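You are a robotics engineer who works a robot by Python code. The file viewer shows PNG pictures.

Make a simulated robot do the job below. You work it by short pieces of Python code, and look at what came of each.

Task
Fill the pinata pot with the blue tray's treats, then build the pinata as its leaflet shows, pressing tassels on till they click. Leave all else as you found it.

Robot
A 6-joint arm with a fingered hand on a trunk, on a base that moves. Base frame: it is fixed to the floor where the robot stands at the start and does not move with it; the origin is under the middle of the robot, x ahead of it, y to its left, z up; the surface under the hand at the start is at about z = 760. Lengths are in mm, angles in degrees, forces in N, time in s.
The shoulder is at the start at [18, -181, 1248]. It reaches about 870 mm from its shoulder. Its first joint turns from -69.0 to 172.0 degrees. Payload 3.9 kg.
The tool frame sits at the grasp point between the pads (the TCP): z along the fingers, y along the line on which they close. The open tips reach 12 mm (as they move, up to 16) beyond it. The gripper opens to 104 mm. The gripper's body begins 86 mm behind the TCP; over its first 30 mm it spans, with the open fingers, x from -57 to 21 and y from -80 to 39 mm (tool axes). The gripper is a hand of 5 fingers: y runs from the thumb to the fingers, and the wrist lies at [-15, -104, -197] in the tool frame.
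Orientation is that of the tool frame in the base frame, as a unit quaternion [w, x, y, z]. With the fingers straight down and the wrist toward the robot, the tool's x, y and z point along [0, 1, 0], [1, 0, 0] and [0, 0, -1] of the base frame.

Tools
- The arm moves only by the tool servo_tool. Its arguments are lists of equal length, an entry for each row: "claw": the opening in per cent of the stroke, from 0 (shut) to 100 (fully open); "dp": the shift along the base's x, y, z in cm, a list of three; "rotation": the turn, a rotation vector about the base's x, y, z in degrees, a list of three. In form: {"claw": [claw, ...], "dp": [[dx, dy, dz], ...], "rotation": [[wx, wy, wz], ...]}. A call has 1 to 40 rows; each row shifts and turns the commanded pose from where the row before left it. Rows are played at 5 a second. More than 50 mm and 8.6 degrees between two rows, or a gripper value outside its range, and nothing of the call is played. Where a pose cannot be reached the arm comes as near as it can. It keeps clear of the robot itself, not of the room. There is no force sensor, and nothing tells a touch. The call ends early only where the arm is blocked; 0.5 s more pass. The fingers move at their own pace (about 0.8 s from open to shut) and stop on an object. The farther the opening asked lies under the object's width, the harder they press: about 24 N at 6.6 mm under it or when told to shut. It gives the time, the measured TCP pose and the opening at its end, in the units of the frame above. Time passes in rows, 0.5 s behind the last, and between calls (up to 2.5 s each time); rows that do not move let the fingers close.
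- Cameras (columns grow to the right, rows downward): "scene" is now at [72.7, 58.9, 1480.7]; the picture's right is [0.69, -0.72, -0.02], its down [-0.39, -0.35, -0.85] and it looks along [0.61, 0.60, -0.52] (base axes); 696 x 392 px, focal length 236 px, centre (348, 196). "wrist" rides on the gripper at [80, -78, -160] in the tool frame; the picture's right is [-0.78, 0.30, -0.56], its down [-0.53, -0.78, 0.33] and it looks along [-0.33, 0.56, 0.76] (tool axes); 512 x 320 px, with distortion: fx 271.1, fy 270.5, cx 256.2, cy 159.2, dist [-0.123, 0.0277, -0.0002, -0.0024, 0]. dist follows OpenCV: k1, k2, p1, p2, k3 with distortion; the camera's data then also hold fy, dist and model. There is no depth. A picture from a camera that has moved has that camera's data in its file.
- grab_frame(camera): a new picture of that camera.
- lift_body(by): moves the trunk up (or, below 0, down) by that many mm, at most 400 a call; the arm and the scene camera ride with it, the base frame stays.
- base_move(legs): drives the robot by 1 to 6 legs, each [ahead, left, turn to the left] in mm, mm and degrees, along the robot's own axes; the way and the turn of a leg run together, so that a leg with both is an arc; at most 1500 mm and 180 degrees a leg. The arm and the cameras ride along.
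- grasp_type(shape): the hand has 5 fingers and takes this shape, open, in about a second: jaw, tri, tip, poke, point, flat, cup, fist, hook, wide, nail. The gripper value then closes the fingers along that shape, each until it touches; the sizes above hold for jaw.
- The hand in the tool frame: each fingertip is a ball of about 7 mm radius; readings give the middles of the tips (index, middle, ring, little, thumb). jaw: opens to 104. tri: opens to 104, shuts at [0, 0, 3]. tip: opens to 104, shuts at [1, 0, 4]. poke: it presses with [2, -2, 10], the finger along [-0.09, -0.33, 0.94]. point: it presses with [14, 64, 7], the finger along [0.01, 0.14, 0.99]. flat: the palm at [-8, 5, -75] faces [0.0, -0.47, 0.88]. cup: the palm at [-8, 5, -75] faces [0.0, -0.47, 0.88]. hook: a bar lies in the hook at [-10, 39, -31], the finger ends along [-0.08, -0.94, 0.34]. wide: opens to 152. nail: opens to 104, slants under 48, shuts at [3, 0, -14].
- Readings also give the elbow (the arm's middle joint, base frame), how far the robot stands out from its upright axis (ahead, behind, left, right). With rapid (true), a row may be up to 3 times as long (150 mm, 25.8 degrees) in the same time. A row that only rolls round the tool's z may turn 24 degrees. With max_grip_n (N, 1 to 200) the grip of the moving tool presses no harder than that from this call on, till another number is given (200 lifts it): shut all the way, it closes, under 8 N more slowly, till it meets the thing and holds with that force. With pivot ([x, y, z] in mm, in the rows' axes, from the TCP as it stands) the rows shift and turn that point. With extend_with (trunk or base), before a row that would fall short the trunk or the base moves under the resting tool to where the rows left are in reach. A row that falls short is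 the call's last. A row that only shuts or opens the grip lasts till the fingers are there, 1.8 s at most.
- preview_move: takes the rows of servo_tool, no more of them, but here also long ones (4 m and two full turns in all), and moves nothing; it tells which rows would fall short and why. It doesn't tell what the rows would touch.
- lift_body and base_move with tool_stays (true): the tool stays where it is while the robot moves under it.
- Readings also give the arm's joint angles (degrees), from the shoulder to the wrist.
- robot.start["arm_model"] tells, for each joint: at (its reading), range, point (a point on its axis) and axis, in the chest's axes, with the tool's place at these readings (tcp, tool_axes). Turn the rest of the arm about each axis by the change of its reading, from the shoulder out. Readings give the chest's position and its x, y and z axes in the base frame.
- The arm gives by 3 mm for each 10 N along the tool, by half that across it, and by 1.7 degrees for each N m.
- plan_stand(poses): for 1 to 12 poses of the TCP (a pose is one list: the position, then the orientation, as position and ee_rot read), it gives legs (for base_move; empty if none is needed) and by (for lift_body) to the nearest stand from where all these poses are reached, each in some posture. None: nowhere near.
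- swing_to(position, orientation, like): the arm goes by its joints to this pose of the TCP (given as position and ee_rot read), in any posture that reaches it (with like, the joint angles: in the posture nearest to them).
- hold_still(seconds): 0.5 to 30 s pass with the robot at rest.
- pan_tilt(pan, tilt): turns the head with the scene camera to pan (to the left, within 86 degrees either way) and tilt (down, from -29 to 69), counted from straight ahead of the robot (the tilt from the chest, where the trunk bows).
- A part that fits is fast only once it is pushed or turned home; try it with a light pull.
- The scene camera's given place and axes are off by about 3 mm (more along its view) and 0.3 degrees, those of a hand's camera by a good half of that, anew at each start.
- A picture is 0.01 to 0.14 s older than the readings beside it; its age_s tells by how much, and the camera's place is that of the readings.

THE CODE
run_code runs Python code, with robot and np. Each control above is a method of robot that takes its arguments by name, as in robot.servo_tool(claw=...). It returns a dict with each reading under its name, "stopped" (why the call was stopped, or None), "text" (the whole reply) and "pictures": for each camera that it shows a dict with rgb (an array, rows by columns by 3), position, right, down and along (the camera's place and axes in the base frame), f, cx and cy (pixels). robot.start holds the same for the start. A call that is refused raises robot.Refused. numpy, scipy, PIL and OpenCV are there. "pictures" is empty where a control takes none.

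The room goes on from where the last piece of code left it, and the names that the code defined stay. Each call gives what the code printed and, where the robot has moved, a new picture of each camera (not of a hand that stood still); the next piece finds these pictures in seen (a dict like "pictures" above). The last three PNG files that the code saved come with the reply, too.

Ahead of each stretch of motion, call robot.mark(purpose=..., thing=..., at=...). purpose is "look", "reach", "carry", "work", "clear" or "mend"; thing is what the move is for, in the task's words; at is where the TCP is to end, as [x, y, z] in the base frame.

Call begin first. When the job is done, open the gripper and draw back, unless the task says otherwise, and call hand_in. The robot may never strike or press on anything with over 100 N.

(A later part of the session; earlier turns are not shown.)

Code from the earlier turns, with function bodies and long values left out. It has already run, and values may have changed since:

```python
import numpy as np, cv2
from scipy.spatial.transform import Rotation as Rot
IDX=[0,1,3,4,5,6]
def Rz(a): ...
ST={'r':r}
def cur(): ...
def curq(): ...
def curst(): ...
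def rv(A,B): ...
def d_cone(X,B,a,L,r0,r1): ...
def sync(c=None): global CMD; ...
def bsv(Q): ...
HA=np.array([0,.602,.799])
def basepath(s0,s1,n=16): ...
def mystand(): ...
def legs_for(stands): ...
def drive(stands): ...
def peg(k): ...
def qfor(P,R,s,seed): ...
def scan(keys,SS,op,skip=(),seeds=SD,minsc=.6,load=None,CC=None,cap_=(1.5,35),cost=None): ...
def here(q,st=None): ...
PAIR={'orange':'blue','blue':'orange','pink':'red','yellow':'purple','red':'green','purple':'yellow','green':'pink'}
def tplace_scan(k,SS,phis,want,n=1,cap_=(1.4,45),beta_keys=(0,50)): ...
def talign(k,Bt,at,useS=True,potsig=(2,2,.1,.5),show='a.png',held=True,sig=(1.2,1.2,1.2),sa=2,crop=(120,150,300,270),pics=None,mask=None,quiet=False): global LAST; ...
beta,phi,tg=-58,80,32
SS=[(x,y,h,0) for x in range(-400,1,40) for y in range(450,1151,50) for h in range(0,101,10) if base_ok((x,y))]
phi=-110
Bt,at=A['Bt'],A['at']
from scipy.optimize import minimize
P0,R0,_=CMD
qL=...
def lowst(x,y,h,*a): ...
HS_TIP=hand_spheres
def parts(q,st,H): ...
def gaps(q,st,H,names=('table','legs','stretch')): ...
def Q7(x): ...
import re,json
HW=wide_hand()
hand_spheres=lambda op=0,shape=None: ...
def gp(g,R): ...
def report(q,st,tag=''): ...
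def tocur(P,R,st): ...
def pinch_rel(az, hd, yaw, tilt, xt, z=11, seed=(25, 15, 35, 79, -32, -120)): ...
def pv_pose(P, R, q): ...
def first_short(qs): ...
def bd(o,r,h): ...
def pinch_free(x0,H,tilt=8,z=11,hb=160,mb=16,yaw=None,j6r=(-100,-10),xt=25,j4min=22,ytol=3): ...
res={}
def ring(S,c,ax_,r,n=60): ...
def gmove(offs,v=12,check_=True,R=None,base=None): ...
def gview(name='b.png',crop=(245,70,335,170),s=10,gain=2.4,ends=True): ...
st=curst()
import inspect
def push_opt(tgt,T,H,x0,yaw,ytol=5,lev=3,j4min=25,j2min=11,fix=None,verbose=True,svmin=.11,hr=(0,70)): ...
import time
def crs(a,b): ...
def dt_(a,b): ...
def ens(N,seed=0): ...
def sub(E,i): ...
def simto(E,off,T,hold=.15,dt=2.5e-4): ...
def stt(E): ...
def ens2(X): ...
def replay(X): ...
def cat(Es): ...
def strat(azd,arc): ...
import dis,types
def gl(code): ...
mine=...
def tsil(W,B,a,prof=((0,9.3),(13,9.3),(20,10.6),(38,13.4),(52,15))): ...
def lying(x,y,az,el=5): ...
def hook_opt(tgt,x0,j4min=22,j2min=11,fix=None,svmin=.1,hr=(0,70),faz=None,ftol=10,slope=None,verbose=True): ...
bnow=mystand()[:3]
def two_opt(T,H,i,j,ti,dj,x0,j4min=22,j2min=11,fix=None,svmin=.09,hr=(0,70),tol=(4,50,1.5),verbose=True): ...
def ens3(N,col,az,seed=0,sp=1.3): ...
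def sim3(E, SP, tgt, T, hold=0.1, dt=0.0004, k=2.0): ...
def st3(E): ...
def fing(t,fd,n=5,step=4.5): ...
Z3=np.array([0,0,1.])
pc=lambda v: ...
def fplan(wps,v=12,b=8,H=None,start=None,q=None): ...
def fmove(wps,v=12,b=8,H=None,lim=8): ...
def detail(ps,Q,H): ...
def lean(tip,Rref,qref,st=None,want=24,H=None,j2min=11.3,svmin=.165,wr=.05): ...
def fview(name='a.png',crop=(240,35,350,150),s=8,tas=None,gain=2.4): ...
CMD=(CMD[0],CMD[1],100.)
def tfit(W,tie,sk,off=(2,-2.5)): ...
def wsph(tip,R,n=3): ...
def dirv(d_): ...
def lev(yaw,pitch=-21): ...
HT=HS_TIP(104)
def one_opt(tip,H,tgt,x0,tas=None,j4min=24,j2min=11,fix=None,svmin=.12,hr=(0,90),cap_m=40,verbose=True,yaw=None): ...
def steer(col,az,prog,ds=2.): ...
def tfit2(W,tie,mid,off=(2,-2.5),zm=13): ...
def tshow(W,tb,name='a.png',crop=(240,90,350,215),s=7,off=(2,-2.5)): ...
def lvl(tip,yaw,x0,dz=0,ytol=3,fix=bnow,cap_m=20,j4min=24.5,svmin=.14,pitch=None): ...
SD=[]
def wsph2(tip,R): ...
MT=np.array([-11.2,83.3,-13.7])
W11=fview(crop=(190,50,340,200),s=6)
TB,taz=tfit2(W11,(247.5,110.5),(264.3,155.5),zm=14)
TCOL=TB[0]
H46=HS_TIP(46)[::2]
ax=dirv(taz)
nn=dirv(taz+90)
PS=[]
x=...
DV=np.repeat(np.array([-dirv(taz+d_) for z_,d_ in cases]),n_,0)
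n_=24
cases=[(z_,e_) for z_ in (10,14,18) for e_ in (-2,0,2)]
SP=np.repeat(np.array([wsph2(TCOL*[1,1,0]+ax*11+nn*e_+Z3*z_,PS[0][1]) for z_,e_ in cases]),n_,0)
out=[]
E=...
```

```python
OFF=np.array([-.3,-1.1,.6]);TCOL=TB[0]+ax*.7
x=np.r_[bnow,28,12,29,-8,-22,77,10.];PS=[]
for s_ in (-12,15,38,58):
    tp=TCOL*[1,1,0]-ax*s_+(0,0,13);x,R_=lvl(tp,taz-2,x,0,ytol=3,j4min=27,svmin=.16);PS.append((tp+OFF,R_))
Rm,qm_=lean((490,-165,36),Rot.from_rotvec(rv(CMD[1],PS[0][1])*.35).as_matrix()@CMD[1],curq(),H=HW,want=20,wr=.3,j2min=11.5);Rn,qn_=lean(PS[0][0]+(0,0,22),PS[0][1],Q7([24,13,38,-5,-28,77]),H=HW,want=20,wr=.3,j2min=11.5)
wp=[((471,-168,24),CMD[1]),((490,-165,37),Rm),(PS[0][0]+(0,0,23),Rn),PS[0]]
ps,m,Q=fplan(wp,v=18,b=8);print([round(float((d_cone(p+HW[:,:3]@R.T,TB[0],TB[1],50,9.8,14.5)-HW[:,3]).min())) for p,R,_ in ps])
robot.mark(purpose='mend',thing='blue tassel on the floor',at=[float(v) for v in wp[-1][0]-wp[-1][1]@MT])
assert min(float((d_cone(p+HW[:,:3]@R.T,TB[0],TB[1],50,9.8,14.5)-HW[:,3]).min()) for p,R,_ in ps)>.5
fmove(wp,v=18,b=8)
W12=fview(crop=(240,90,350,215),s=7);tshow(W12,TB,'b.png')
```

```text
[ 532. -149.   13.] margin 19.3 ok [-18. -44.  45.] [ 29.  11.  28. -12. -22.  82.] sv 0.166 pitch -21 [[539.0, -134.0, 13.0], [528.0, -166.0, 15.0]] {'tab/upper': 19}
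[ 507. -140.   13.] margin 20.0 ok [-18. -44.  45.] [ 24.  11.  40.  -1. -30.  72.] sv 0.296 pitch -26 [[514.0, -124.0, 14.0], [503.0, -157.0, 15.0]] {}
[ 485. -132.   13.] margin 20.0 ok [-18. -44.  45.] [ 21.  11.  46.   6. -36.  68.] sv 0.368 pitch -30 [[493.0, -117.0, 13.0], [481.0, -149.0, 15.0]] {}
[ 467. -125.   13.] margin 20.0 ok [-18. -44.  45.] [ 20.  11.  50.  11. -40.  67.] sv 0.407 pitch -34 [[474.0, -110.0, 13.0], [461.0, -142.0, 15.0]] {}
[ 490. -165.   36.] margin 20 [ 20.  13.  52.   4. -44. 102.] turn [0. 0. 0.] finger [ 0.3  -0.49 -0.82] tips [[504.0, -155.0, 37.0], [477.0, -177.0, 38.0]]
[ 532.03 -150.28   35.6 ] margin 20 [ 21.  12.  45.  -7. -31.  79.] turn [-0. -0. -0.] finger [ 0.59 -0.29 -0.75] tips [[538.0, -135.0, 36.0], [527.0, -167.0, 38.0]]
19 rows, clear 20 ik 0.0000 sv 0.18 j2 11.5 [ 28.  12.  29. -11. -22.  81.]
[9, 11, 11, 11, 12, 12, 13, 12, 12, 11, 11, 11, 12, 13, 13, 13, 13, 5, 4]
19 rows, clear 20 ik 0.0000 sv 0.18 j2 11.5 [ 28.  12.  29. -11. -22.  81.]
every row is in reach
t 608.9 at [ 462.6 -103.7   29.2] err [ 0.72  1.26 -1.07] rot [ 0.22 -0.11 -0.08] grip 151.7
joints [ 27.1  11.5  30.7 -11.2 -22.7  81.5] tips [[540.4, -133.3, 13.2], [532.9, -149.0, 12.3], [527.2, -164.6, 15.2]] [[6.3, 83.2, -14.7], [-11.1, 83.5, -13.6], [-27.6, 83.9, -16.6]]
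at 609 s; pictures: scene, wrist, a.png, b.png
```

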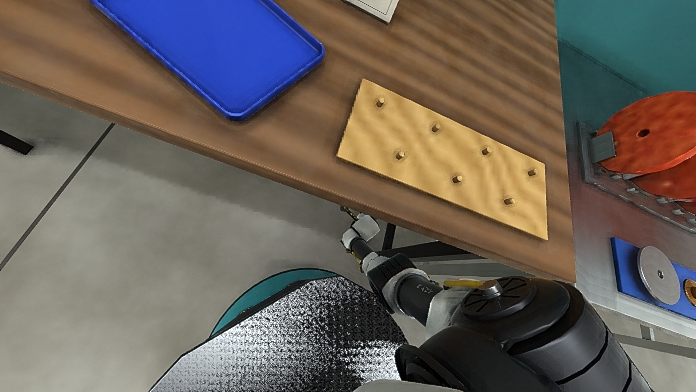

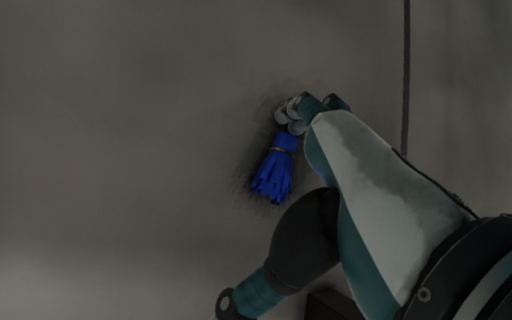

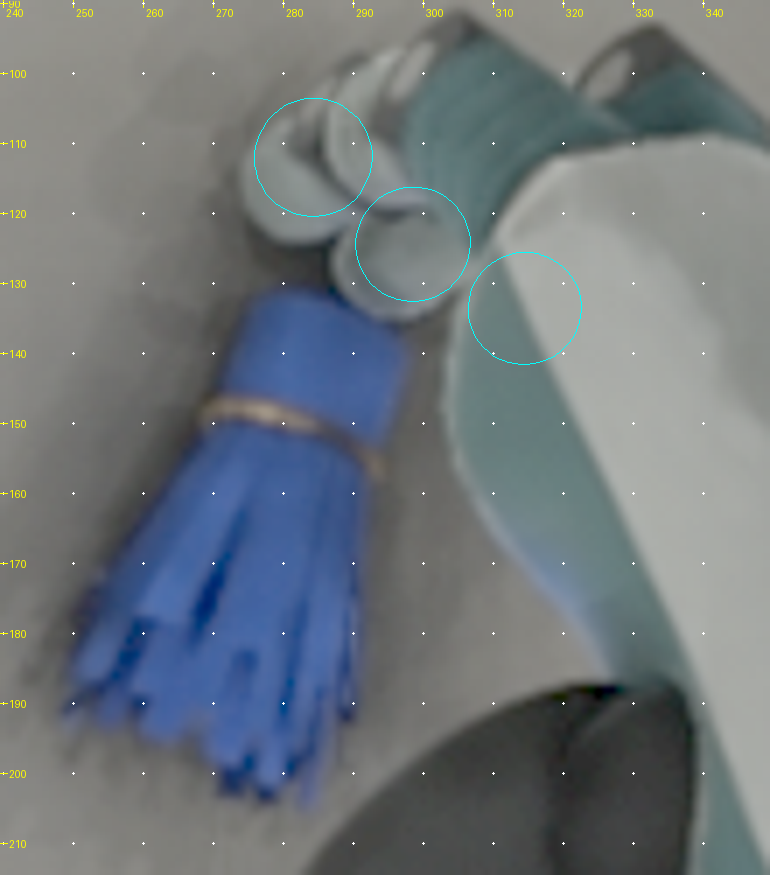

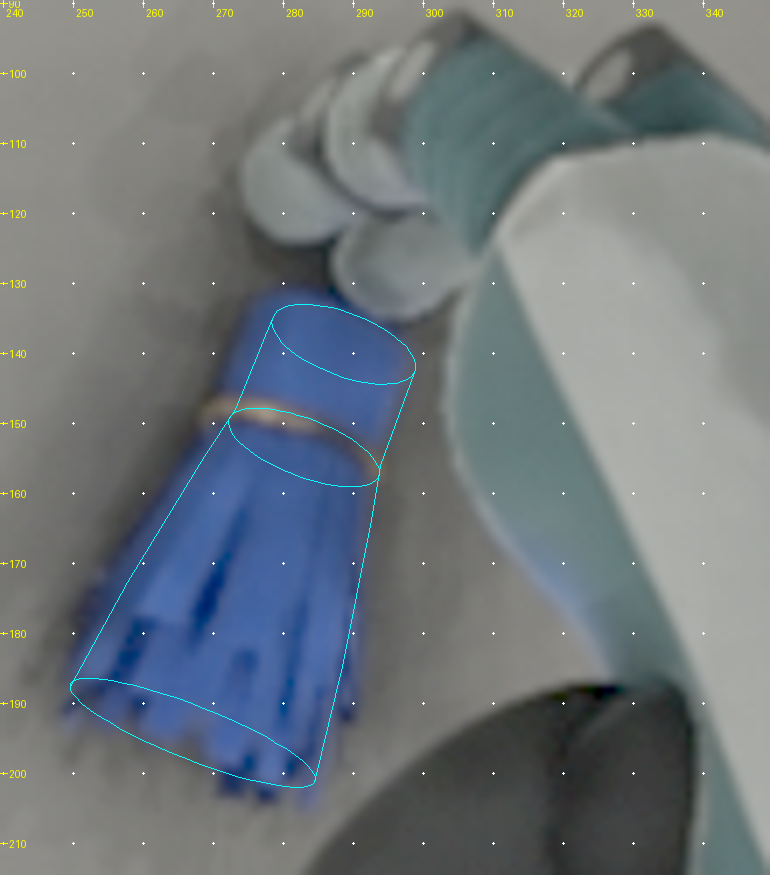

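```python
TB,taz=tfit2(W12,(281.2,153),(267.5,195),zm=14);ax=dirv(taz);nn=dirv(taz+90);TCOL=TB[0]+ax*1.
wp=[(TCOL*[1,1,0]-ax*s_+(0,0,13)+OFF,R_) for s_,R_ in zip((-9.5,15,38,58),[p_[1] for p_ in PS])]
robot.mark(purpose='mend',thing='blue tassel on the floor',at=[float(v) for v in wp[-1][0]-wp[-1][1]@MT])
fmove(wp,v=9,b=3)
W13=fview(crop=(230,90,350,220),s=7)
```

```text
collar [ 521.  -142.3] az -16.6 skirt [ 471.3 -127.5] tip behind 12.1 lateral -4.1 z 12.3
10 rows, clear 22 ik 0.0000 sv 0.20 j2 11.2 [ 19.  11.  51.  12. -40.  67.]
every row is in reach
t 611.3 at [404.2 -78.8  48.2] err [-0.3   0.86 -0.19] rot [-0.19 -0.07  0.1 ] grip 151.7
joints [ 18.6  11.2  52.2  11.1 -40.9  67.6] tips [[474.7, -111.1, 14.1], [466.0, -126.3, 13.5], [459.9, -141.6, 16.2]] [[6.3, 83.2, -14.7], [-11.1, 83.5, -13.6], [-27.6, 83.9, -16.6]]
at 611 s; pictures: scene, wrist, a.png
```

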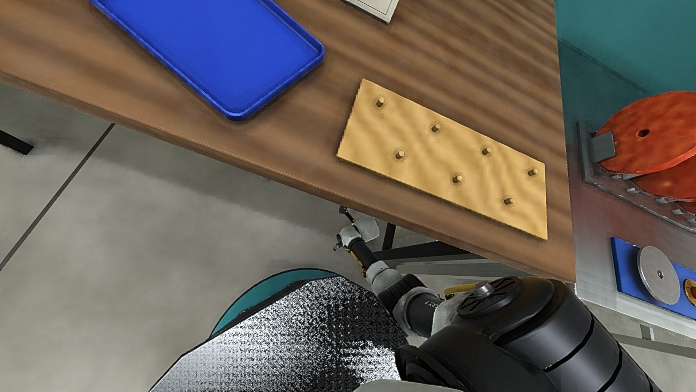

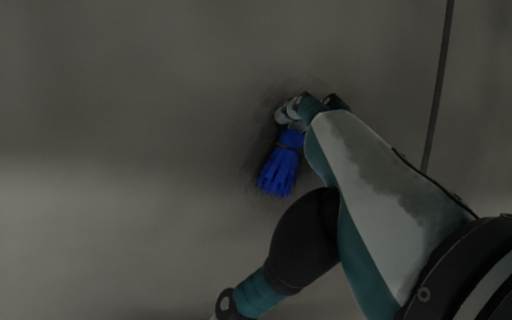

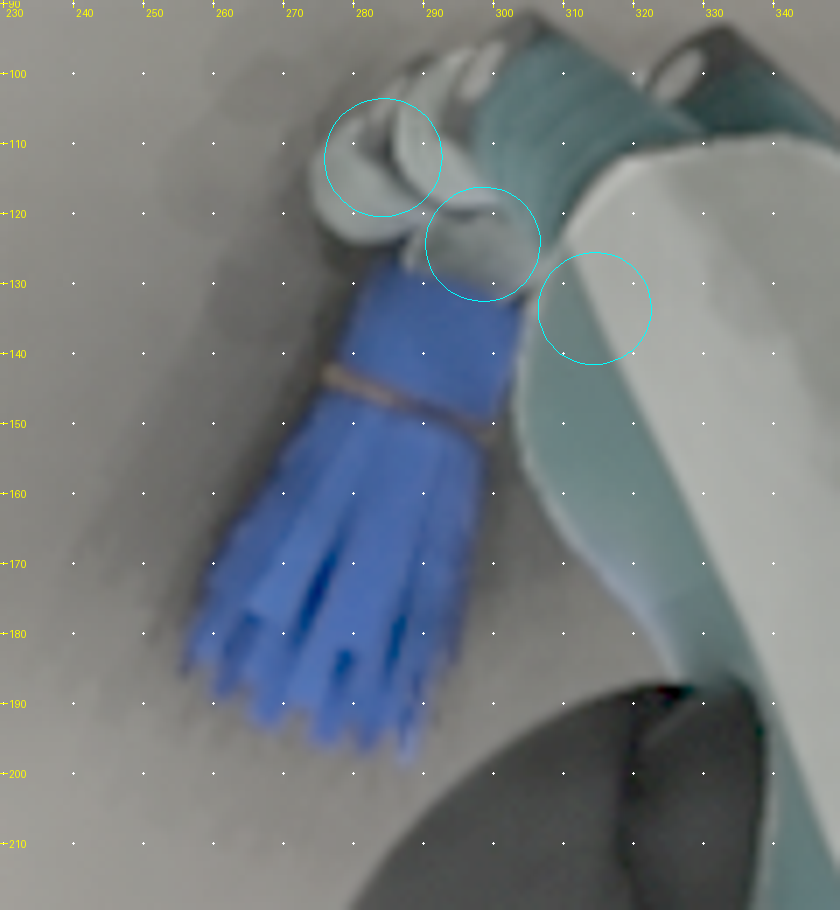

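```python
TB,taz=tfit2(W13,(288,147),(273,190.5),zm=14)
def bpush(L,az,turn=0):
    s0=mystand();tip=cur()[0]+cur()[1]@MT;tn=tip-dirv(az)*L;b=tn[:2]-(Rz(turn)@np.r_[tip[:2]-s0[:2],0])[:2];S1_=(float(b[0]),float(b[1]),s0[2]+turn)
    m=min(min(gaps(curq(),lowst(*(np.array(s0[:3])+(np.array(S1_)-s0[:3])*f_)),HW).values()) for f_ in np.linspace(0,1,8));print('to',np.round(S1_,1),'clear %.0f'%m,'tip',tn.round());assert m>15
    robot.mark(purpose='mend',thing='blue tassel on the floor',at=[float(v) for v in cur()[0]+tn-tip]);drive([S1_]);P,R_=cur();print('tip',(P+R_@np.array(ST['r']['fingertips'][1])).round(1))
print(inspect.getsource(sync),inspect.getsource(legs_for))
bpush(90,taz)
W14=fview(crop=(230,90,350,220),s=7)
```

```text
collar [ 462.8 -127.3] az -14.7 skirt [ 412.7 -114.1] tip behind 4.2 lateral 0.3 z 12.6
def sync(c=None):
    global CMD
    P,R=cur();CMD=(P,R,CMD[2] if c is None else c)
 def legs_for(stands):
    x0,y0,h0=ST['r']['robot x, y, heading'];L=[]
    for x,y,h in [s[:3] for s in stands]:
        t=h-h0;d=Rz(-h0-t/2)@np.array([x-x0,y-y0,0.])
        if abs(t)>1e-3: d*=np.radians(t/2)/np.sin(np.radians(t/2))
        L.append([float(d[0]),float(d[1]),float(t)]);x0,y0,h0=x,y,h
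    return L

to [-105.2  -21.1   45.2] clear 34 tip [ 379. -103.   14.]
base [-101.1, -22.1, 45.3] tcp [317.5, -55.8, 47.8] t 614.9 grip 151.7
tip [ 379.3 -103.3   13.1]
at 615 s; pictures: scene, wrist, a.png
```

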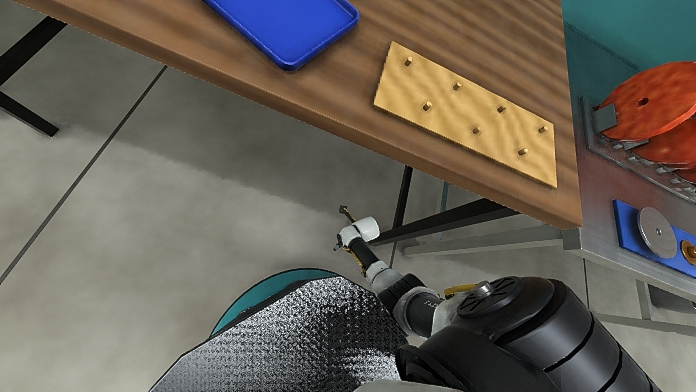

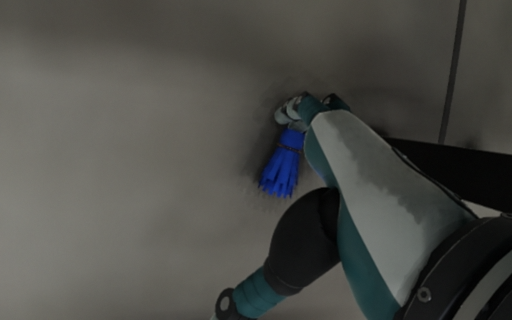

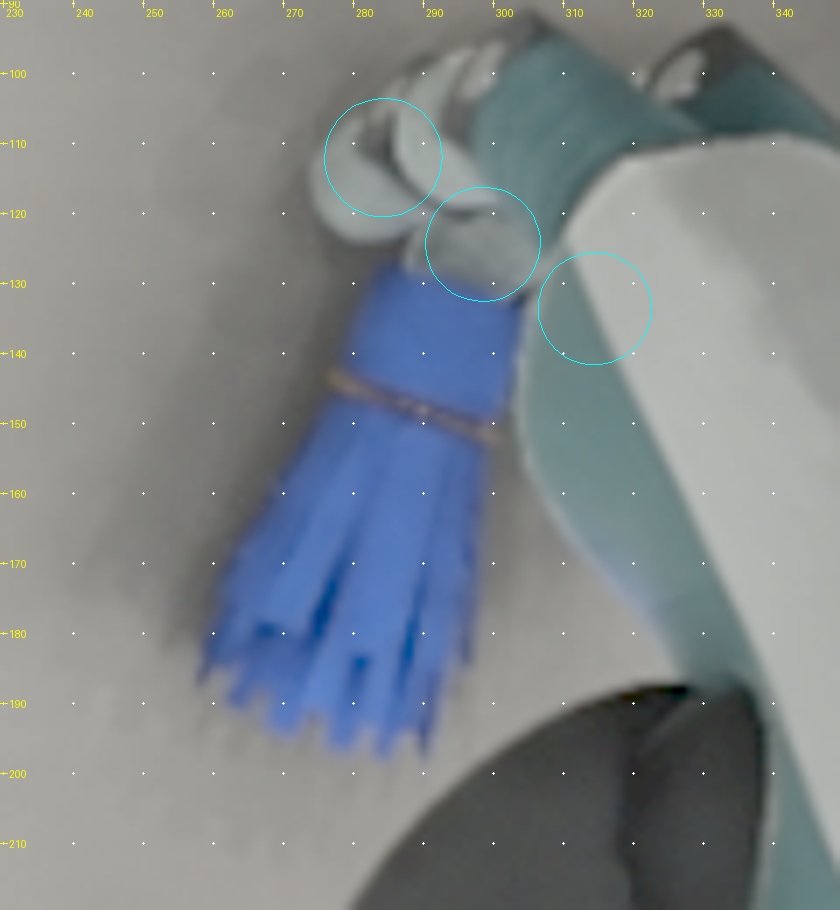

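```python
TB,taz=tfit2(W14,(288.5,147.5),(275.3,191),zm=14)
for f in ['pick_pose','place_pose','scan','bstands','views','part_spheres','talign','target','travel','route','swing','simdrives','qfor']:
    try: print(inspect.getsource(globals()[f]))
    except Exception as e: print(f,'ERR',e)
print(Bt,at,beta,phi,len(SS),SS[:3],SS[-1],PAIR,peg('orange'),hand_spheres.__name__)
```

```text
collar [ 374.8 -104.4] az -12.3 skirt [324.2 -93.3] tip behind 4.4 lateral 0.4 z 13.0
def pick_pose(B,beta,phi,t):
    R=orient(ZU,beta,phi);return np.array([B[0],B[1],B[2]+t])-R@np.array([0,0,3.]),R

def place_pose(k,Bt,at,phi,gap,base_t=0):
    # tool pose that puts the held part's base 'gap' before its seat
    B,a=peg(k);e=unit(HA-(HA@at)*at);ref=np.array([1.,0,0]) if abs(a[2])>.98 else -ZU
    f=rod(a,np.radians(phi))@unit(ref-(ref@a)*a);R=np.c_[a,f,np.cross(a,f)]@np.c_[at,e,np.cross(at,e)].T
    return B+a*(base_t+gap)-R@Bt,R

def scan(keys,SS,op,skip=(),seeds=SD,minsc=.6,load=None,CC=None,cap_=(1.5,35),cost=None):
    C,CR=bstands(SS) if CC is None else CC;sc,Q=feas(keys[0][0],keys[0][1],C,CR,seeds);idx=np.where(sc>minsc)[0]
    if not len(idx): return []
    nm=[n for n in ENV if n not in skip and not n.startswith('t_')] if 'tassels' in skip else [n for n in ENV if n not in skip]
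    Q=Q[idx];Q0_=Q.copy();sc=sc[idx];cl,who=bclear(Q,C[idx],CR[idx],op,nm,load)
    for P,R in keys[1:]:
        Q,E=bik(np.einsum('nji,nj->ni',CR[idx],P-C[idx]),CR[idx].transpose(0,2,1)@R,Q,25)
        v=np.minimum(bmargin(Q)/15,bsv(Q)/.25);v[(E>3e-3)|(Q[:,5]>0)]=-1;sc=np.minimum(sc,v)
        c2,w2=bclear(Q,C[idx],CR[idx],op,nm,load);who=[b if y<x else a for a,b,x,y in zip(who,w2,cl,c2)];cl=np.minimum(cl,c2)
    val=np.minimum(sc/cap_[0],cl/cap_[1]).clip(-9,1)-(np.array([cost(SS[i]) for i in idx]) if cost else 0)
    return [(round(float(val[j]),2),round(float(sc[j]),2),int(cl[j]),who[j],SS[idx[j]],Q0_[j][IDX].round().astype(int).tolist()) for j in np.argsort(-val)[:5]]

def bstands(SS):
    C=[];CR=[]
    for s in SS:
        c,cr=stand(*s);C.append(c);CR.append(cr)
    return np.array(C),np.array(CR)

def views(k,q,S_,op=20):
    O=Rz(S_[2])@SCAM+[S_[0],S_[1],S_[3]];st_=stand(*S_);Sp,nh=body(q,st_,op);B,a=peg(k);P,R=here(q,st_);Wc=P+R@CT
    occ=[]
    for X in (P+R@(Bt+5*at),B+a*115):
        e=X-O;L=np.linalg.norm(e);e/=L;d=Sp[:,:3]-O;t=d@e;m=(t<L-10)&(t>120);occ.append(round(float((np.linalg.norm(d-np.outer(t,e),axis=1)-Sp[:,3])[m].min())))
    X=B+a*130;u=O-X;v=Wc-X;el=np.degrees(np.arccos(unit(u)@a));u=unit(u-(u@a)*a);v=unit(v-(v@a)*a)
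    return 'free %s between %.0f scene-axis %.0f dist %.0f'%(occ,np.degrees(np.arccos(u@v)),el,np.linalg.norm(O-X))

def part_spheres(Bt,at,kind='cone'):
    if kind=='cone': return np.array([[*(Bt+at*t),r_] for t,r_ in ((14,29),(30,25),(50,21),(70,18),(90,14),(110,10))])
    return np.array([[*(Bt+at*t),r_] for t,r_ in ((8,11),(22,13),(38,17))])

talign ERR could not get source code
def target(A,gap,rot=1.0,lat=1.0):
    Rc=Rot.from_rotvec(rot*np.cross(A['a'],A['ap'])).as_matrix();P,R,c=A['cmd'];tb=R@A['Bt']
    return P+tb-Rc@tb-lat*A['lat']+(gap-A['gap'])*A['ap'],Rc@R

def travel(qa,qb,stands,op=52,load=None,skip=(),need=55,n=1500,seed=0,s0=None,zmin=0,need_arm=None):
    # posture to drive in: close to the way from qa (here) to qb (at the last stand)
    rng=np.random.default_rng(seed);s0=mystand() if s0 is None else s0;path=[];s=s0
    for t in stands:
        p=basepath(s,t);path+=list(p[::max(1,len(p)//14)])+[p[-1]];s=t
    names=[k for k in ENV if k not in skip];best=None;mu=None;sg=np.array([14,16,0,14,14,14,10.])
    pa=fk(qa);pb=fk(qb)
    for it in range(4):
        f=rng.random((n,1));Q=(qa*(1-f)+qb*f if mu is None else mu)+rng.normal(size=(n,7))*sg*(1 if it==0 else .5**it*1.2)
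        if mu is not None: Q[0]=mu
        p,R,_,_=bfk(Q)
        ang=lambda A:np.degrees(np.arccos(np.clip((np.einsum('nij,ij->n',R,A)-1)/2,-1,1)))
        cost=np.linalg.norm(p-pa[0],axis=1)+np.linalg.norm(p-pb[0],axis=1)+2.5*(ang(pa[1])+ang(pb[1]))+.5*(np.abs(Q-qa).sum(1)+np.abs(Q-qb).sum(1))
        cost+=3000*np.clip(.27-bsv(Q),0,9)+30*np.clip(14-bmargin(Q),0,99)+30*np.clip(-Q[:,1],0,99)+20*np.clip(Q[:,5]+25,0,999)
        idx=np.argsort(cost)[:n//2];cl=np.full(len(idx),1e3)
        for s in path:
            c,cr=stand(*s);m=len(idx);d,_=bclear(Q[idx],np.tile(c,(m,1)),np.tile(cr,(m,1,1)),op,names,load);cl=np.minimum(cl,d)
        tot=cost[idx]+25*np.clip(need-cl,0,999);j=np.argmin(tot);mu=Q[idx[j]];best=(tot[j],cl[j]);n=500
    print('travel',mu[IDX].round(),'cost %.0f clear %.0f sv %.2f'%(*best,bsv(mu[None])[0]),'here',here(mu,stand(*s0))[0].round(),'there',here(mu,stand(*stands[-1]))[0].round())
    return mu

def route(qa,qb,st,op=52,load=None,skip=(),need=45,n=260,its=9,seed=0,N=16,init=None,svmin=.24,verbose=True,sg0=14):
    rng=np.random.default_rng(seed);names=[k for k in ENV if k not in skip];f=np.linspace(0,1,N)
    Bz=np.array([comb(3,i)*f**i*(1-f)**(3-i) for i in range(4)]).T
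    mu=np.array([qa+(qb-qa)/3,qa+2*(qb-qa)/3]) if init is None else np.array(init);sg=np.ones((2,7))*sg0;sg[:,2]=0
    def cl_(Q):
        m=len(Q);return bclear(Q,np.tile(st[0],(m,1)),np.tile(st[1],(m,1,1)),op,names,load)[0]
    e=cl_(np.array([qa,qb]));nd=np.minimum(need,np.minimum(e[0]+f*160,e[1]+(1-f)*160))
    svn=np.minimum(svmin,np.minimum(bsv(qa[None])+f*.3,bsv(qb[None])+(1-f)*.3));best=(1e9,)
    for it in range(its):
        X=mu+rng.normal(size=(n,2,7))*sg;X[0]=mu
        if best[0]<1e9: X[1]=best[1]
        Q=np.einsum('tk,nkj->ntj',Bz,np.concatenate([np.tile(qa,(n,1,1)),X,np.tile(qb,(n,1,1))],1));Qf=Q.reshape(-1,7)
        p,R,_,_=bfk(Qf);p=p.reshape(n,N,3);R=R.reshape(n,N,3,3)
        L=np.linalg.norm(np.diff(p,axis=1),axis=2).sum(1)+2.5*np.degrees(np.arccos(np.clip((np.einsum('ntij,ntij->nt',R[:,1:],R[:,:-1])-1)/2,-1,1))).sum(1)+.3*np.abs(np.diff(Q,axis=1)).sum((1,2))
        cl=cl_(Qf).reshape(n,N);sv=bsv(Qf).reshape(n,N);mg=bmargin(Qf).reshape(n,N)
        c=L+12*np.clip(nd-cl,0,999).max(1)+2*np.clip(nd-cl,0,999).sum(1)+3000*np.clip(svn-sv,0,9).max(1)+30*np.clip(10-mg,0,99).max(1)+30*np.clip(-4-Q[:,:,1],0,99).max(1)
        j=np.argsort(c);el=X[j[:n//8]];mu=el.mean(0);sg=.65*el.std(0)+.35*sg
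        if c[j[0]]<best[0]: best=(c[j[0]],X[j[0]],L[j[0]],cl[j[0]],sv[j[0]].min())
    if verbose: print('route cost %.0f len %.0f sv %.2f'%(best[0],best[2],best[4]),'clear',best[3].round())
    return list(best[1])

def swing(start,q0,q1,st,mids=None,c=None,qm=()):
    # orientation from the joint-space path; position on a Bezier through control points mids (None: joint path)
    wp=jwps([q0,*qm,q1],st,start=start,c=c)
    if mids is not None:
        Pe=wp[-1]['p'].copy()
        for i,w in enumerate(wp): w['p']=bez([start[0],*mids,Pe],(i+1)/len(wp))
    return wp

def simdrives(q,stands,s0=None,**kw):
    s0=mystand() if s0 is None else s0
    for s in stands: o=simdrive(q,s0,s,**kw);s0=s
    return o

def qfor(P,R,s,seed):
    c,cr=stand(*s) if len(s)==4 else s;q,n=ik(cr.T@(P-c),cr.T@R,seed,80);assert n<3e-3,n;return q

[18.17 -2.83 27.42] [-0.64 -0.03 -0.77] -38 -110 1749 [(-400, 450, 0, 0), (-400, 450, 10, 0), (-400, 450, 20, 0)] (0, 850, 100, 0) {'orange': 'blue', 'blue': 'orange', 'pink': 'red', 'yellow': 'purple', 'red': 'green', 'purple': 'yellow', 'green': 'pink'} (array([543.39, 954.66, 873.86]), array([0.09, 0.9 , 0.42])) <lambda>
at 615 s; pictures: none, as the robot has not moved
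```

```python
mine2=set('SD WP PS PA WB MT OFF HT IT CR DV SP RA RB RW XS TB FL HF Z3 ax nn fd pc out wp ps m lev lvl lean steer fing detail lying tsil apex now tip pos col am x xa xw xs0 bnow Rm Rn H46 o yw dz tp tb n_ B a az C T_ M_ p R_ q FWD dirv st3 sim3 ens3 u e sh fx ya da'.split())
newf=set('hook_opt two_opt one_opt push_opt fplan fmove fview detail lean lvl steer wsph wsph2 tfit tfit2 tshow bpush sim3 ens3 st3 fing simto ens ens2 stt replay strat tsil lying dirv lev pc rake2 flat_hand'.split())
for k,v in list(globals().items()):
    if isinstance(v,types.FunctionType) and k not in newf:
        u=gl(v.__code__)&(mine2|mine-{'LO','HI','tg'})
        if u: print(k,u)
SIDE=SD;SD=scan.__defaults__[1];print(np.array(SD).shape,HA)
hand_spheres=HS_TIP
def gripof(rho,t=31,c=(0,-1,3.4)):
    a=-np.array([np.cos(np.radians(rho)),0,np.sin(np.radians(rho))]);return np.array(c)-t*a,a
SS2=[(x_,y_,h_,0) for x_ in (-250,-175,-100,-25,50) for y_ in range(700,1451,50) for h_ in range(-30,101,10)];print(len(SS2));t0=time.time()
for rho in (-2,15,30):
    Bt,at=gripof(rho);print('rho',rho);tplace_scan('orange',SS2,range(-150,31,30),(-100,1000,45))
print(time.time()-t0)
```

```text
pm {'W'}
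talign {'HT'}
gl {'gl'}
(3, 7) [0.  0.6 0.8]
1120
rho -2
-90 (0.82, 1.35, 43, 'green_table', (-25, 1450, 20, 0), [-22, 46, 85, -93, -34, -11]) free [-2, 12] between 45 scene-axis 52 dist 803
-30 (0.97, 2.16, 49, 'c_green', (-175, 1000, 40, 0), [30, 15, 90, 10, -79, -130]) free [-14, 3] between 9 scene-axis 83 dist 830
0 (0.95, 1.5, 48, 'c_pink', (-175, 950, 60, 0), [19, 58, 87, 69, -82, -117]) free [-9, 14] between 39 scene-axis 84 dist 838
30 (0.52, 0.82, 63, 'c_pink', (-25, 1250, 40, 0), [0, 81, 86, 119, -94, -145]) free [-2, -3] between 69 scene-axis 62 dist 742
rho 15
-90 (0.9, 1.49, 46, 'green_table', (-250, 1300, 60, 0), [-28, 59, 69, -38, -59, -14]) free [7, 27] between 42 scene-axis 65 dist 933
-30 (0.97, 1.8, 63, 'c_green', (-175, 1000, 40, 0), [39, 9, 78, -5, -86, -120]) free [10, 0] between 6 scene-axis 83 dist 830
0 (0.68, 1.11, 88, 'c_pink', (-175, 800, 80, 0), [29, 58, 69, 56, -93, -102]) free [26, 17] between 33 scene-axis 92 dist 874
rho 30
-90 (0.92, 1.45, 48, 'green_table', (-100, 1350, 50, 0), [-35, 55, 99, -33, -82, -18]) free [6, 27] between 50 scene-axis 58 dist 831
-60 (0.99, 1.54, 62, 'c_green', (-100, 1000, 50, 0), [23, 4, 85, -45, -82, -82]) free [18, 42] between 31 scene-axis 81 dist 775
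-30 (0.97, 1.6, 88, 'c_green', (-175, 1000, 40, 0), [47, 5, 63, -16, -89, -108]) free [-7, 12] between 2 scene-axis 83 dist 830
0 (0.63, 0.94, 114, 'pegs', (-100, 1150, 50, 0), [-33, 116, 104, 107, -49, -89]) free [16, 37] between 34 scene-axis 70 dist 780
10.66851258277893
at 615 s; pictures: none, as the robot has not moved
```

```python
HT104=HT
def ctx(code):
    ins=list(dis.get_instructions(code))
    for i,n_ in enumerate(ins):
        if n_.opname=='LOAD_GLOBAL' and n_.argval=='HT': print(code.co_name,' '.join((str(k.argrepr) or k.opname) for k in ins[max(0,i-22):i+22]));print()
    for c_ in code.co_consts:
        if isinstance(c_,types.CodeType): ctx(c_)
ctx(talign.__code__);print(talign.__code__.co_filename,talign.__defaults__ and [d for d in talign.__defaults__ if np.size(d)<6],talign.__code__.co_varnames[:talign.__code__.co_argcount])
import linecache
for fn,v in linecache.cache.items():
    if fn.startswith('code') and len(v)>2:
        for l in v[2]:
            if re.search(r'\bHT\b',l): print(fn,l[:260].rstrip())
```

```text
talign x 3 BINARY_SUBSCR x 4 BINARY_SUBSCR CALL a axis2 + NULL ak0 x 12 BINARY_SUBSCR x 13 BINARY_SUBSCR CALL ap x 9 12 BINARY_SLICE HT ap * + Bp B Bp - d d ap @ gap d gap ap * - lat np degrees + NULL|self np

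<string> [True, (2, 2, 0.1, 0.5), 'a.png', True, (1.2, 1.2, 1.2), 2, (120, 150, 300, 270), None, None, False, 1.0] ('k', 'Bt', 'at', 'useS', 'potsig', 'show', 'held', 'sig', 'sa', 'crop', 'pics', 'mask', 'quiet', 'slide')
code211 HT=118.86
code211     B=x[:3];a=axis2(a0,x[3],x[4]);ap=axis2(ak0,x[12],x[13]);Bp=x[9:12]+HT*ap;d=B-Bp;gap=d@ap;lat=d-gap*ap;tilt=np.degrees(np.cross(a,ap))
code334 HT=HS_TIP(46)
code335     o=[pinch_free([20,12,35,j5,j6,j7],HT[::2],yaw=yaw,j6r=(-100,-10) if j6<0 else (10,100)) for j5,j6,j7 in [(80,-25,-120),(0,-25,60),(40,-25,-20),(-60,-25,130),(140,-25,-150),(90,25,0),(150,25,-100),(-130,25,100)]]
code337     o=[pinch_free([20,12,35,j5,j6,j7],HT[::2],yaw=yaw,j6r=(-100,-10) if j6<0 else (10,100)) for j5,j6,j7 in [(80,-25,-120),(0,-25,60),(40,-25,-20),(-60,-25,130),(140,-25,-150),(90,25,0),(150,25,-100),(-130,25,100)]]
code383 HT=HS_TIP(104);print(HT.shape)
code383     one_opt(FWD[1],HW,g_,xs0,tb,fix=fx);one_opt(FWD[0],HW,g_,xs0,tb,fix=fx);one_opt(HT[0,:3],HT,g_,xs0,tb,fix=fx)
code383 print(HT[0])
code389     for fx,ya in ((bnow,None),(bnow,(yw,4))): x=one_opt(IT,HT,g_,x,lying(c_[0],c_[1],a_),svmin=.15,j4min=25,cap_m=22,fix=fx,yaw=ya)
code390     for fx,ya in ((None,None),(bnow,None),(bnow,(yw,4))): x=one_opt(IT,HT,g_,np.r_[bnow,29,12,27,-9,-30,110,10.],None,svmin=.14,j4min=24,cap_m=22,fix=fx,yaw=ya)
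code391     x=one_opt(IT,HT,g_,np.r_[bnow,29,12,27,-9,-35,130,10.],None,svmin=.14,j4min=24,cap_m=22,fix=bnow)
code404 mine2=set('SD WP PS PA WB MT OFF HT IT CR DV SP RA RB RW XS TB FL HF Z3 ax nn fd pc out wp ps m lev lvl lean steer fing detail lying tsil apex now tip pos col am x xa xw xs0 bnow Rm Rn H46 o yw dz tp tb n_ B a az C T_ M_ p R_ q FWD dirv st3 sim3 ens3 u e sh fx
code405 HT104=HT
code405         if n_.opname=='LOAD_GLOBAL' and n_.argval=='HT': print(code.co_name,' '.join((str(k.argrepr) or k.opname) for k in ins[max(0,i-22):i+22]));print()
at 615 s; pictures: none, as the robot has not moved
```

```python
HT=118.86
import ast
def deps(names):
    seen=set();todo=list(names)
    while todo:
        n_=todo.pop()
        if n_ in seen or n_ not in globals(): continue
        seen.add(n_);v=globals()[n_]
        fs=[v] if isinstance(v,types.FunctionType) else [f_ for f_ in v.values() if isinstance(f_,types.FunctionType)] if isinstance(v,dict) else []
        for f_ in fs:
            if f_.__globals__ is globals(): todo+=list(gl(f_.__code__))
    return seen
DP=deps('tcarry_plan tcarry_go tnear ton press release mount tleave_go tplace_scan tas_inhand talign cmpz drive drivecheck setpose views tclose'.split())
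def tops(src):
    o=set()
    def walk(n_):
        for c_ in ast.iter_child_nodes(n_):
            if isinstance(c_,ast.FunctionDef): o.add(c_.name);continue
            if isinstance(c_,(ast.Lambda,ast.ListComp,ast.DictComp,ast.SetComp,ast.GeneratorExp)): continue
            if isinstance(c_,ast.Name) and isinstance(c_.ctx,ast.Store): o.add(c_.id)
            walk(c_)
    walk(ast.parse(src));return o
cells={int(fn[4:]):''.join(v[2]) for fn,v in linecache.cache.items() if re.fullmatch(r'code\d+',fn)}
last=max(i for i,s_ in cells.items() if 'mount(' in s_ and 'deps(' not in s_);print('last mount',last,len(cells))
for i in sorted(cells):
    if i>last:
        try: u=tops(cells[i])&DP
        except SyntaxError: continue
        if u: print(i,u)
```

```text
last mount 304 407
313 {'lowst', 'I3', 's1'}
318 {'CL', 'lowst', 'CRL'}
327 {'hand_spheres'}
329 {'hand_spheres'}
331 {'stand_hi', 'stand'}
334 {'HT'}
355 {'tg'}
357 {'LO', 'HI'}
362 {'LO', 'HI'}
363 {'tg'}
374 {'CMD'}
378 {'CMD'}
383 {'HT'}
404 {'at', 'Bt', 'hand_spheres'}
406 {'HT'}
at 615 s; pictures: none, as the robot has not moved
```

```python
def pinch3(x0,yaw,roll,pitch=8,j6r=(-100,-12),z=11.5,j2min=11.5,j4min=26,mb=18,ytol=1):
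    st=lowst(0,0,0);sp=np.sin(np.radians(pitch))
    def cons(x):
        q=Q7(x);p,R=here(q,st);o=parts(q,st,H46);e=(np.degrees(np.arctan2(R[1,0],R[0,0]))-90-yaw+180)%360-180
        return np.array([(bd(o,284,160)-mb)/10,(sp-R[2,1])*10,(sp+R[2,1])*10,(ytol-e)/10,(ytol+e)/10])
    def eq(x):
        p,R=here(Q7(x),st);return np.array([((p+R@[0,0,3.4])[2]-z)/10,(R[2,0]-np.sin(np.radians(roll)))*10])
    r=minimize(lambda x:-bsv(Q7(x)[None])[0]*20,x0,method='SLSQP',constraints=[dict(type='ineq',fun=cons),dict(type='eq',fun=eq)],bounds=[(-60,160),(j2min,100),(j4min,120),(-158,158),j6r,(-163,163)],options=dict(maxiter=80,ftol=1e-4))
    q=Q7(r.x);p,R=here(q,st);return (bsv(q[None])[0] if np.abs(eq(r.x)).max()<.05 and cons(r.x).min()>-.03 else -1),q,p,R
t0=time.time();RES={}
for roll in (10,25):
  for yw in (-180,-150,-120,-90,-60,-30,0,30,60,90,120,150):
    w_=lambda a_:np.clip((a_+180)%360-180,-160,160)
    A_=max((pinch3([18,13,40,j5,-35,w_(-j5-yw+10)],yw,roll) for j5 in (-100,0,75)),key=lambda r:r[0]);B_=max((pinch3([18,13,40,j5,35,w_(-j5-yw+5)],yw,roll,j6r=(12,100)) for j5 in (140,-140,60)),key=lambda r:r[0]);RES[roll,yw]=(A_,B_)
    print(roll,yw,*['| sv %.2f %s %s pitch %.0f'%(r_[0],r_[1][IDX].round(),r_[2][:2].round(),np.degrees(np.arcsin(r_[3][2,1]))) if r_[0]>0 else '| -' for r_ in (A_,B_)])
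print(time.time()-t0)
```

```text
10 -180 | - | -
10 -150 | - | -
10 -120 | - | sv 0.29 [ 19.  12.  41. 151.  40. -33.] [ 206. -345.] pitch -8
10 -90 | - | sv 0.27 [ 17.  12.  45. 140.  30. -48.] [ 237. -332.] pitch -8
10 -60 | - | sv 0.17 [ 18.  12.  45. 135.  16. -70.] [ 282. -301.] pitch -8
10 -30 | sv 0.11 [  14.   18.   31.  158.  -17. -116.] [ 193. -307.] pitch -8 | -
10 0 | sv 0.11 [ 18.  12.  45.  86. -18. -74.] [ 258. -257.] pitch -8 | -
10 30 | sv 0.19 [ 17.  12.  44.  80. -32. -95.] [ 212. -233.] pitch -8 | -
10 60 | sv 0.13 [  27.   12.   34.   68.  -45. -112.] [ 220. -241.] pitch -8 | -
10 90 | - | -
10 120 | - | -
10 150 | - | -
25 -180 | - | -
25 -150 | - | -
25 -120 | - | -
25 -90 | - | -
25 -60 | - | -
25 -30 | - | -
25 0 | - | -
25 30 | - | -
25 60 | - | -
25 90 | - | -
25 120 | - | -
25 150 | - | -
186.43666243553162
at 615 s; pictures: none, as the robot has not moved
```

```python
bpush(120,taz+1)
W15=fview(crop=(230,90,350,220),s=7)
```

```text
to [-218.8    1.5   45.3] clear 39 tip [262. -80.  13.]
base [-217.6, 4.3, 45.3] tcp [201.1, -31.9, 48.9] t 619.8 grip 151.7
tip [262.8 -79.4  14. ]
at 620 s; pictures: scene, wrist, a.png
```

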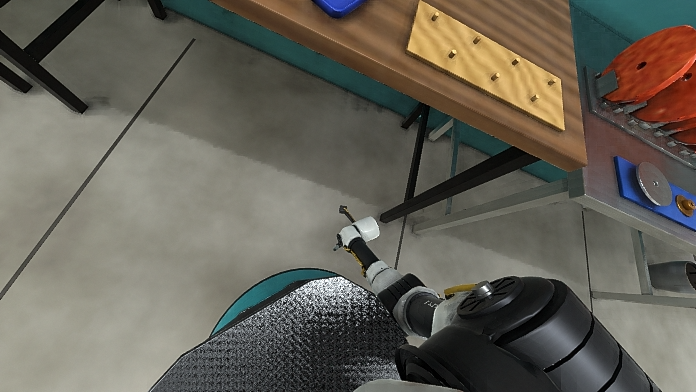

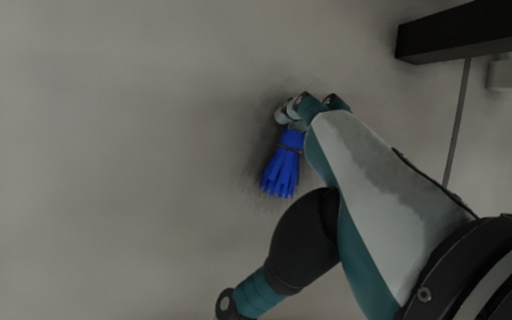

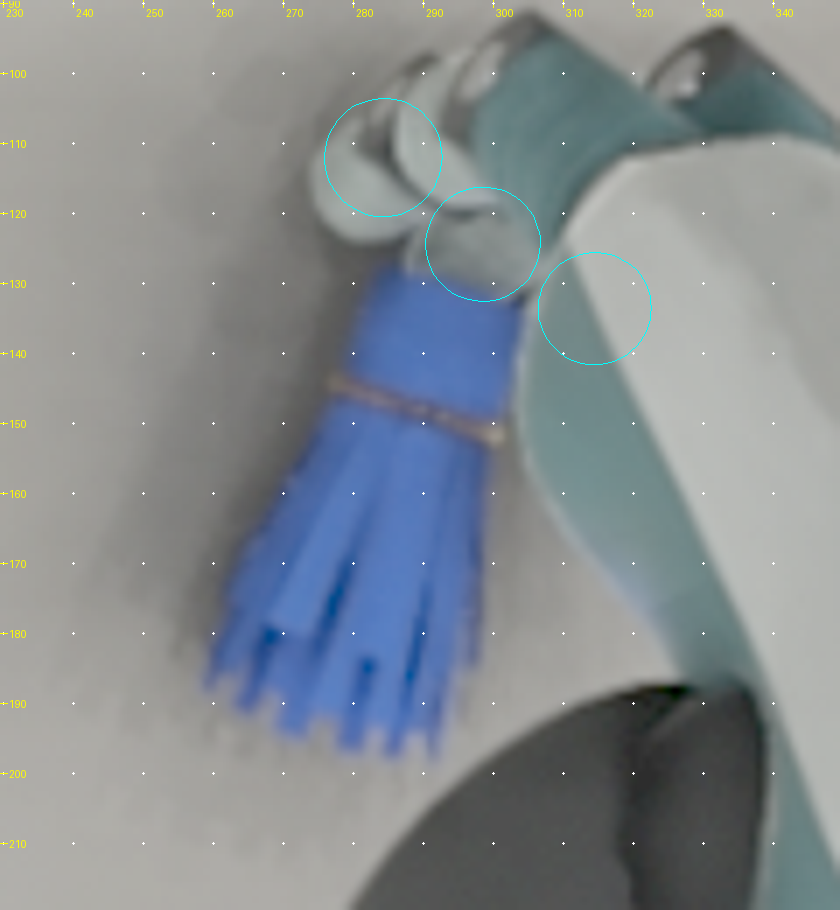

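```python
TB,taz=tfit2(W15,(288.7,148),(276.3,191.3),zm=14);ax=dirv(taz);nn=dirv(taz+90)
PN={}
for roll,yw in [(10,-120),(10,-105),(14,-120),(14,-110),(17,-120),(17,-130),(20,-125)]:
    r_=pinch3(RES[10,-120][1][1][IDX],yw,roll,j6r=(12,100),pitch=7,j2min=13,mb=24);PN[roll,yw]=r_;print(roll,yw,'sv %.2f'%r_[0],r_[1][IDX].round(),r_[2].round(),'pitch %.1f'%np.degrees(np.arcsin(r_[3][2,1])),'base gap %.0f'%bd(parts(r_[1],lowst(0,0,0),H46),284,160))
```

```text
collar [256.9 -81.1] az -11.2 skirt [206.1 -71. ] tip behind 4.8 lateral 0.8 z 13.8
10 -120 sv 0.26 [ 20.  13.  39. 151.  39. -32.] [ 202. -361.   15.] pitch -7.0 base gap 24
10 -105 sv 0.26 [ 19.  13.  41. 145.  35. -39.] [ 220. -360.   15.] pitch -7.0 base gap 24
14 -120 sv 0.22 [ 22.  13.  36. 146.  36. -26.] [ 217. -373.   15.] pitch -7.0 base gap 24
14 -110 sv 0.22 [ 21.  13.  37. 142.  33. -30.] [ 228. -371.   15.] pitch -7.0 base gap 24
17 -120 sv 0.17 [ 23.  13.  33. 140.  34. -20.] [ 225. -383.   15.] pitch -7.0 base gap 24
17 -130 sv 0.16 [ 25.  13.  31. 147.  38. -15.] [ 207. -383.   15.] pitch -7.0 base gap 24
20 -125 sv 0.09 [ 27.  13.  26. 135.  32. -10.] [ 221. -396.   15.] pitch -7.0 base gap 24
at 620 s; pictures: none, as the robot has not moved
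```

```python
r_=pinch3(PN[14,-120][1][IDX],-115,13,j6r=(12,100),pitch=7,j2min=13.5,mb=26,ytol=.2);_,qP,pP,RP=r_;print(r_[0],qP[IDX].round(),pP.round())
hP=taz-np.degrees(np.arctan2(RP[1,0],RP[0,0]));GP=TB[0]+30*TB[1];bP=GP[:2]-(Rz(hP)@(pP+RP@[0,0,3.4]))[:2];SPN=(float(bP[0]),float(bP[1]),float(hP));stP=lowst(*SPN);print(SPN,GP)
PP,RPw=here(qP,stP);qH=qP
for dz in (30,60,90,120): qH=qfor(PP+(0,0,dz),RPw,stP,qH);print(dz,qH[IDX].round(),bsv(qH[None]),'base %.0f'%bd(parts(qH,lowst(0,0,0),HT104),284,160))
P0,R0=cur();st=curst();qL=curq()
for dz in (40,80,120): qL=qfor(P0+ax*8+(0,0,dz),R0,st,qL);print('lift',dz,qL[IDX].round(),bsv(qL[None]))
def jcheck(qa,qb,st,H,n=14):
    for f_ in np.linspace(0,1,n):
        q=qa+(qb-qa)*f_;o=parts(q,st,H);al=np.vstack(list(o.values()));print('%.2f'%f_,q[IDX].round(),here(q,st)[0].round(),'floor %.0f base %.0f'%((al[:,2]-al[:,3]).min(),bd(parts(q,lowst(0,0,0),H),284,160)),{k[0][:3]+'/'+k[1]:round(v) for k,v in gaps(q,st,H).items() if v<90})
jcheck(qL,qH,stP,HT104)
print('drive');
for s_ in basepath(mystand(),(*SPN,mystand()[3]),6): print(np.round(s_),here(qL,lowst(*s_[:3]))[0].round(),'tassel %.0f'%(np.linalg.norm(TB[0][:2]+52*TB[1][:2]-s_[:2])-284),{k[0][:3]+'/'+k[1]:round(v) for k,v in gaps(qL,lowst(*s_[:3]),HW).items() if v<90})
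```

```text
0.2238810636839233 [ 21.  14.  37. 145.  35. -30.] [ 217. -375.   15.]
(-72.20992614408831, 237.62328063765008, 13.598110438991505) [227.58 -75.3   11.91]
30 [ 11.  16.  55. 154.  43. -37.] [0.44] base 48
60 [  5.  17.  68. 159.  49. -40.] [0.56] base 63
90 [  0.  20.  78. 162.  55. -41.] [0.61] base 79
Traceback (most recent call last):
  File "code411", line 4, in <module>
    for dz in (30,60,90,120): qH=qfor(PP+(0,0,dz),RPw,stP,qH);print(dz,qH[IDX].round(),bsv(qH[None]),'base %.0f'%bd(parts(qH,lowst(0,0,0),HT104),284,160))
                                 ~~~~^^^^^^^^^^^^^^^^^^^^^^^^
  File "code84", line 12, in qfor
    c,cr=stand(*s) if len(s)==4 else s;q,n=ik(cr.T@(P-c),cr.T@R,seed,80);assert n<3e-3,n;return q
                                                                                ^^^^^^
AssertionError: 0.021639199136135892
at 620 s; pictures: none, as the robot has not moved
```

```python
RH=Rot.from_rotvec(np.radians(6)*-RPw[:,1]).as_matrix()@RPw;print(RH[2],RPw[2])
PH=PP+(0,0,75);qH=qfor(PH,RH,stP,Q7([4,18,70,150,48,-35]));print(qH[IDX].round(),bsv(qH[None]))
P0,R0=cur();st=curst();qL=curq()
for dz in (40,80,110): qL=qfor(P0+ax*8+(0,0,dz),R0,st,qL);print('lift',dz,qL[IDX].round(),bsv(qL[None]))
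def jcheck(qa,qb,st,H,n=14):
    for f_ in np.linspace(0,1,n):
        q=qa+(qb-qa)*f_;o=parts(q,st,H);al=np.vstack(list(o.values()));print('%.2f'%f_,q[IDX].round(),here(q,st)[0].round(),'floor %.0f base %.0f'%((al[:,2]-al[:,3]).min(),bd(parts(q,lowst(0,0,0),H),284,160)),{k[0][:3]+'/'+k[1]:round(v) for k,v in gaps(q,st,H).items() if v<90})
jcheck(qL,qH,stP,HT104)
print('drive');
for s_ in basepath(mystand(),(*SPN,mystand()[3]),6): print(np.round(s_),here(qL,lowst(*s_[:3]))[0].round(),'tassel %.0f'%(np.linalg.norm(TB[0][:2]+52*TB[1][:2]-s_[:2])-284),{k[0][:3]+'/'+k[1]:round(v) for k,v in gaps(qL,lowst(*s_[:3]),HW).items() if v<90})
```

```text
[ 0.12 -0.12 -0.98] [ 0.22 -0.12 -0.97]
Traceback (most recent call last):
  File "code412", line 2, in <module>
    PH=PP+(0,0,75);qH=qfor(PH,RH,stP,Q7([4,18,70,150,48,-35]));print(qH[IDX].round(),bsv(qH[None]))
                      ~~~~^^^^^^^^^^^^^^^^^^^^^^^^^^^^^^^^^^^^
  File "code84", line 12, in qfor
    c,cr=stand(*s) if len(s)==4 else s;q,n=ik(cr.T@(P-c),cr.T@R,seed,80);assert n<3e-3,n;return q
                                                                                ^^^^^^
AssertionError: 0.06091427449936983
at 620 s; pictures: none, as the robot has not moved
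```

```python
RH=Rot.from_rotvec(np.radians(-6)*-RPw[:,1]).as_matrix()@RPw;print(RH[2],RPw[2])
PH=PP+(0,0,75);qH=qfor(PH,RH,stP,Q7([4,18,70,150,48,-35]));print(qH[IDX].round(),bsv(qH[None]))
P0,R0=cur();st=curst();qL=curq()
for dz in (40,80,110): qL=qfor(P0+ax*8+(0,0,dz),R0,st,qL);print('lift',dz,qL[IDX].round(),bsv(qL[None]))
def jcheck(qa,qb,st,H,n=14):
    for f_ in np.linspace(0,1,n):
        q=qa+(qb-qa)*f_;o=parts(q,st,H);al=np.vstack(list(o.values()));print('%.2f'%f_,q[IDX].round(),here(q,st)[0].round(),'floor %.0f base %.0f'%((al[:,2]-al[:,3]).min(),bd(parts(q,lowst(0,0,0),H),284,160)),{k[0][:3]+'/'+k[1]:round(v) for k,v in gaps(q,st,H).items() if v<90})
jcheck(qL,qH,stP,HT104)
print('drive');
for s_ in basepath(mystand(),(*SPN,mystand()[3]),6): print(np.round(s_),here(qL,lowst(*s_[:3]))[0].round(),'tassel %.0f'%(np.linalg.norm(TB[0][:2]+52*TB[1][:2]-s_[:2])-284),{k[0][:3]+'/'+k[1]:round(v) for k,v in gaps(qL,lowst(*s_[:3]),HW).items() if v<90})
```

```text
[ 0.32 -0.12 -0.94] [ 0.22 -0.12 -0.97]
[  2.  17.  73. 153.  49. -32.] [0.56]
lift 40 [ 12.  14.  67.  13. -50.  70.] [0.55]
lift 80 [  6.  16.  81.  13. -57.  73.] [0.62]
lift 110 [  3.  18.  89.  14. -62.  76.] [0.66]
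0.00 [  3.  18.  89.  14. -62.  76.] [274. -23. 159.] floor 116 base 100 {}
0.08 [  3.  18.  88.  25. -53.  67.] [282.  13. 152.] floor 105 base 88 {}
0.15 [  2.  18.  87.  36. -45.  59.] [295.  41. 152.] floor 104 base 85 {}
0.23 [  2.  18.  86.  46. -36.  51.] [310.  61. 156.] floor 110 base 89 {}
0.31 [  2.  18.  84.  57. -28.  43.] [328.  71. 162.] floor 119 base 99 {}
0.38 [  2.  18.  83.  68. -19.  34.] [345.  71. 168.] floor 129 base 113 {}
0.46 [  2.  18.  82.  78. -11.  26.] [360.  61. 171.] floor 137 base 129 {}
0.54 [ 2. 17. 81. 89. -2. 18.] [369.  43. 170.] floor 140 base 121 {}
0.62 [  2.  17.  79. 100.   6.   9.] [371.  18. 165.] floor 136 base 107 {}
0.69 [  2.  17.  78. 110.  15.   1.] [362.  -9. 154.] floor 129 base 95 {}
0.77 [  2.  17.  77. 121.  23.  -7.] [344. -36. 139.] floor 116 base 87 {'leg/hand': 73, 'str/hand': 88}
0.85 [  2.  17.  76. 132.  32. -16.] [314. -58. 122.] floor 101 base 82 {'leg/hand': 63, 'str/hand': 89}
0.92 [  2.  17.  74. 142.  40. -24.] [274. -72. 104.] floor 85 base 73 {'leg/hand': 84}
1.00 [  2.  17.  73. 153.  49. -32.] [227. -76.  90.] floor 72 base 60 {}
drive
[-218.    4.   45. -351.] [214. -35. 159.] tassel 146 {}
[-199.   57.   39. -351.] [225. -30. 159.] tassel 141 {}
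[-175.  107.   33. -351.] [237. -26. 159.] tassel 137 {}
[-146.  154.   26. -351.] [249. -24. 159.] tassel 134 {}
[-111.  198.   20. -351.] [262. -22. 159.] tassel 132 {}
[ -72.  238.   14. -351.] [274. -23. 159.] tassel 132 {'leg/hand': 86}
at 620 s; pictures: none, as the robot has not moved
```

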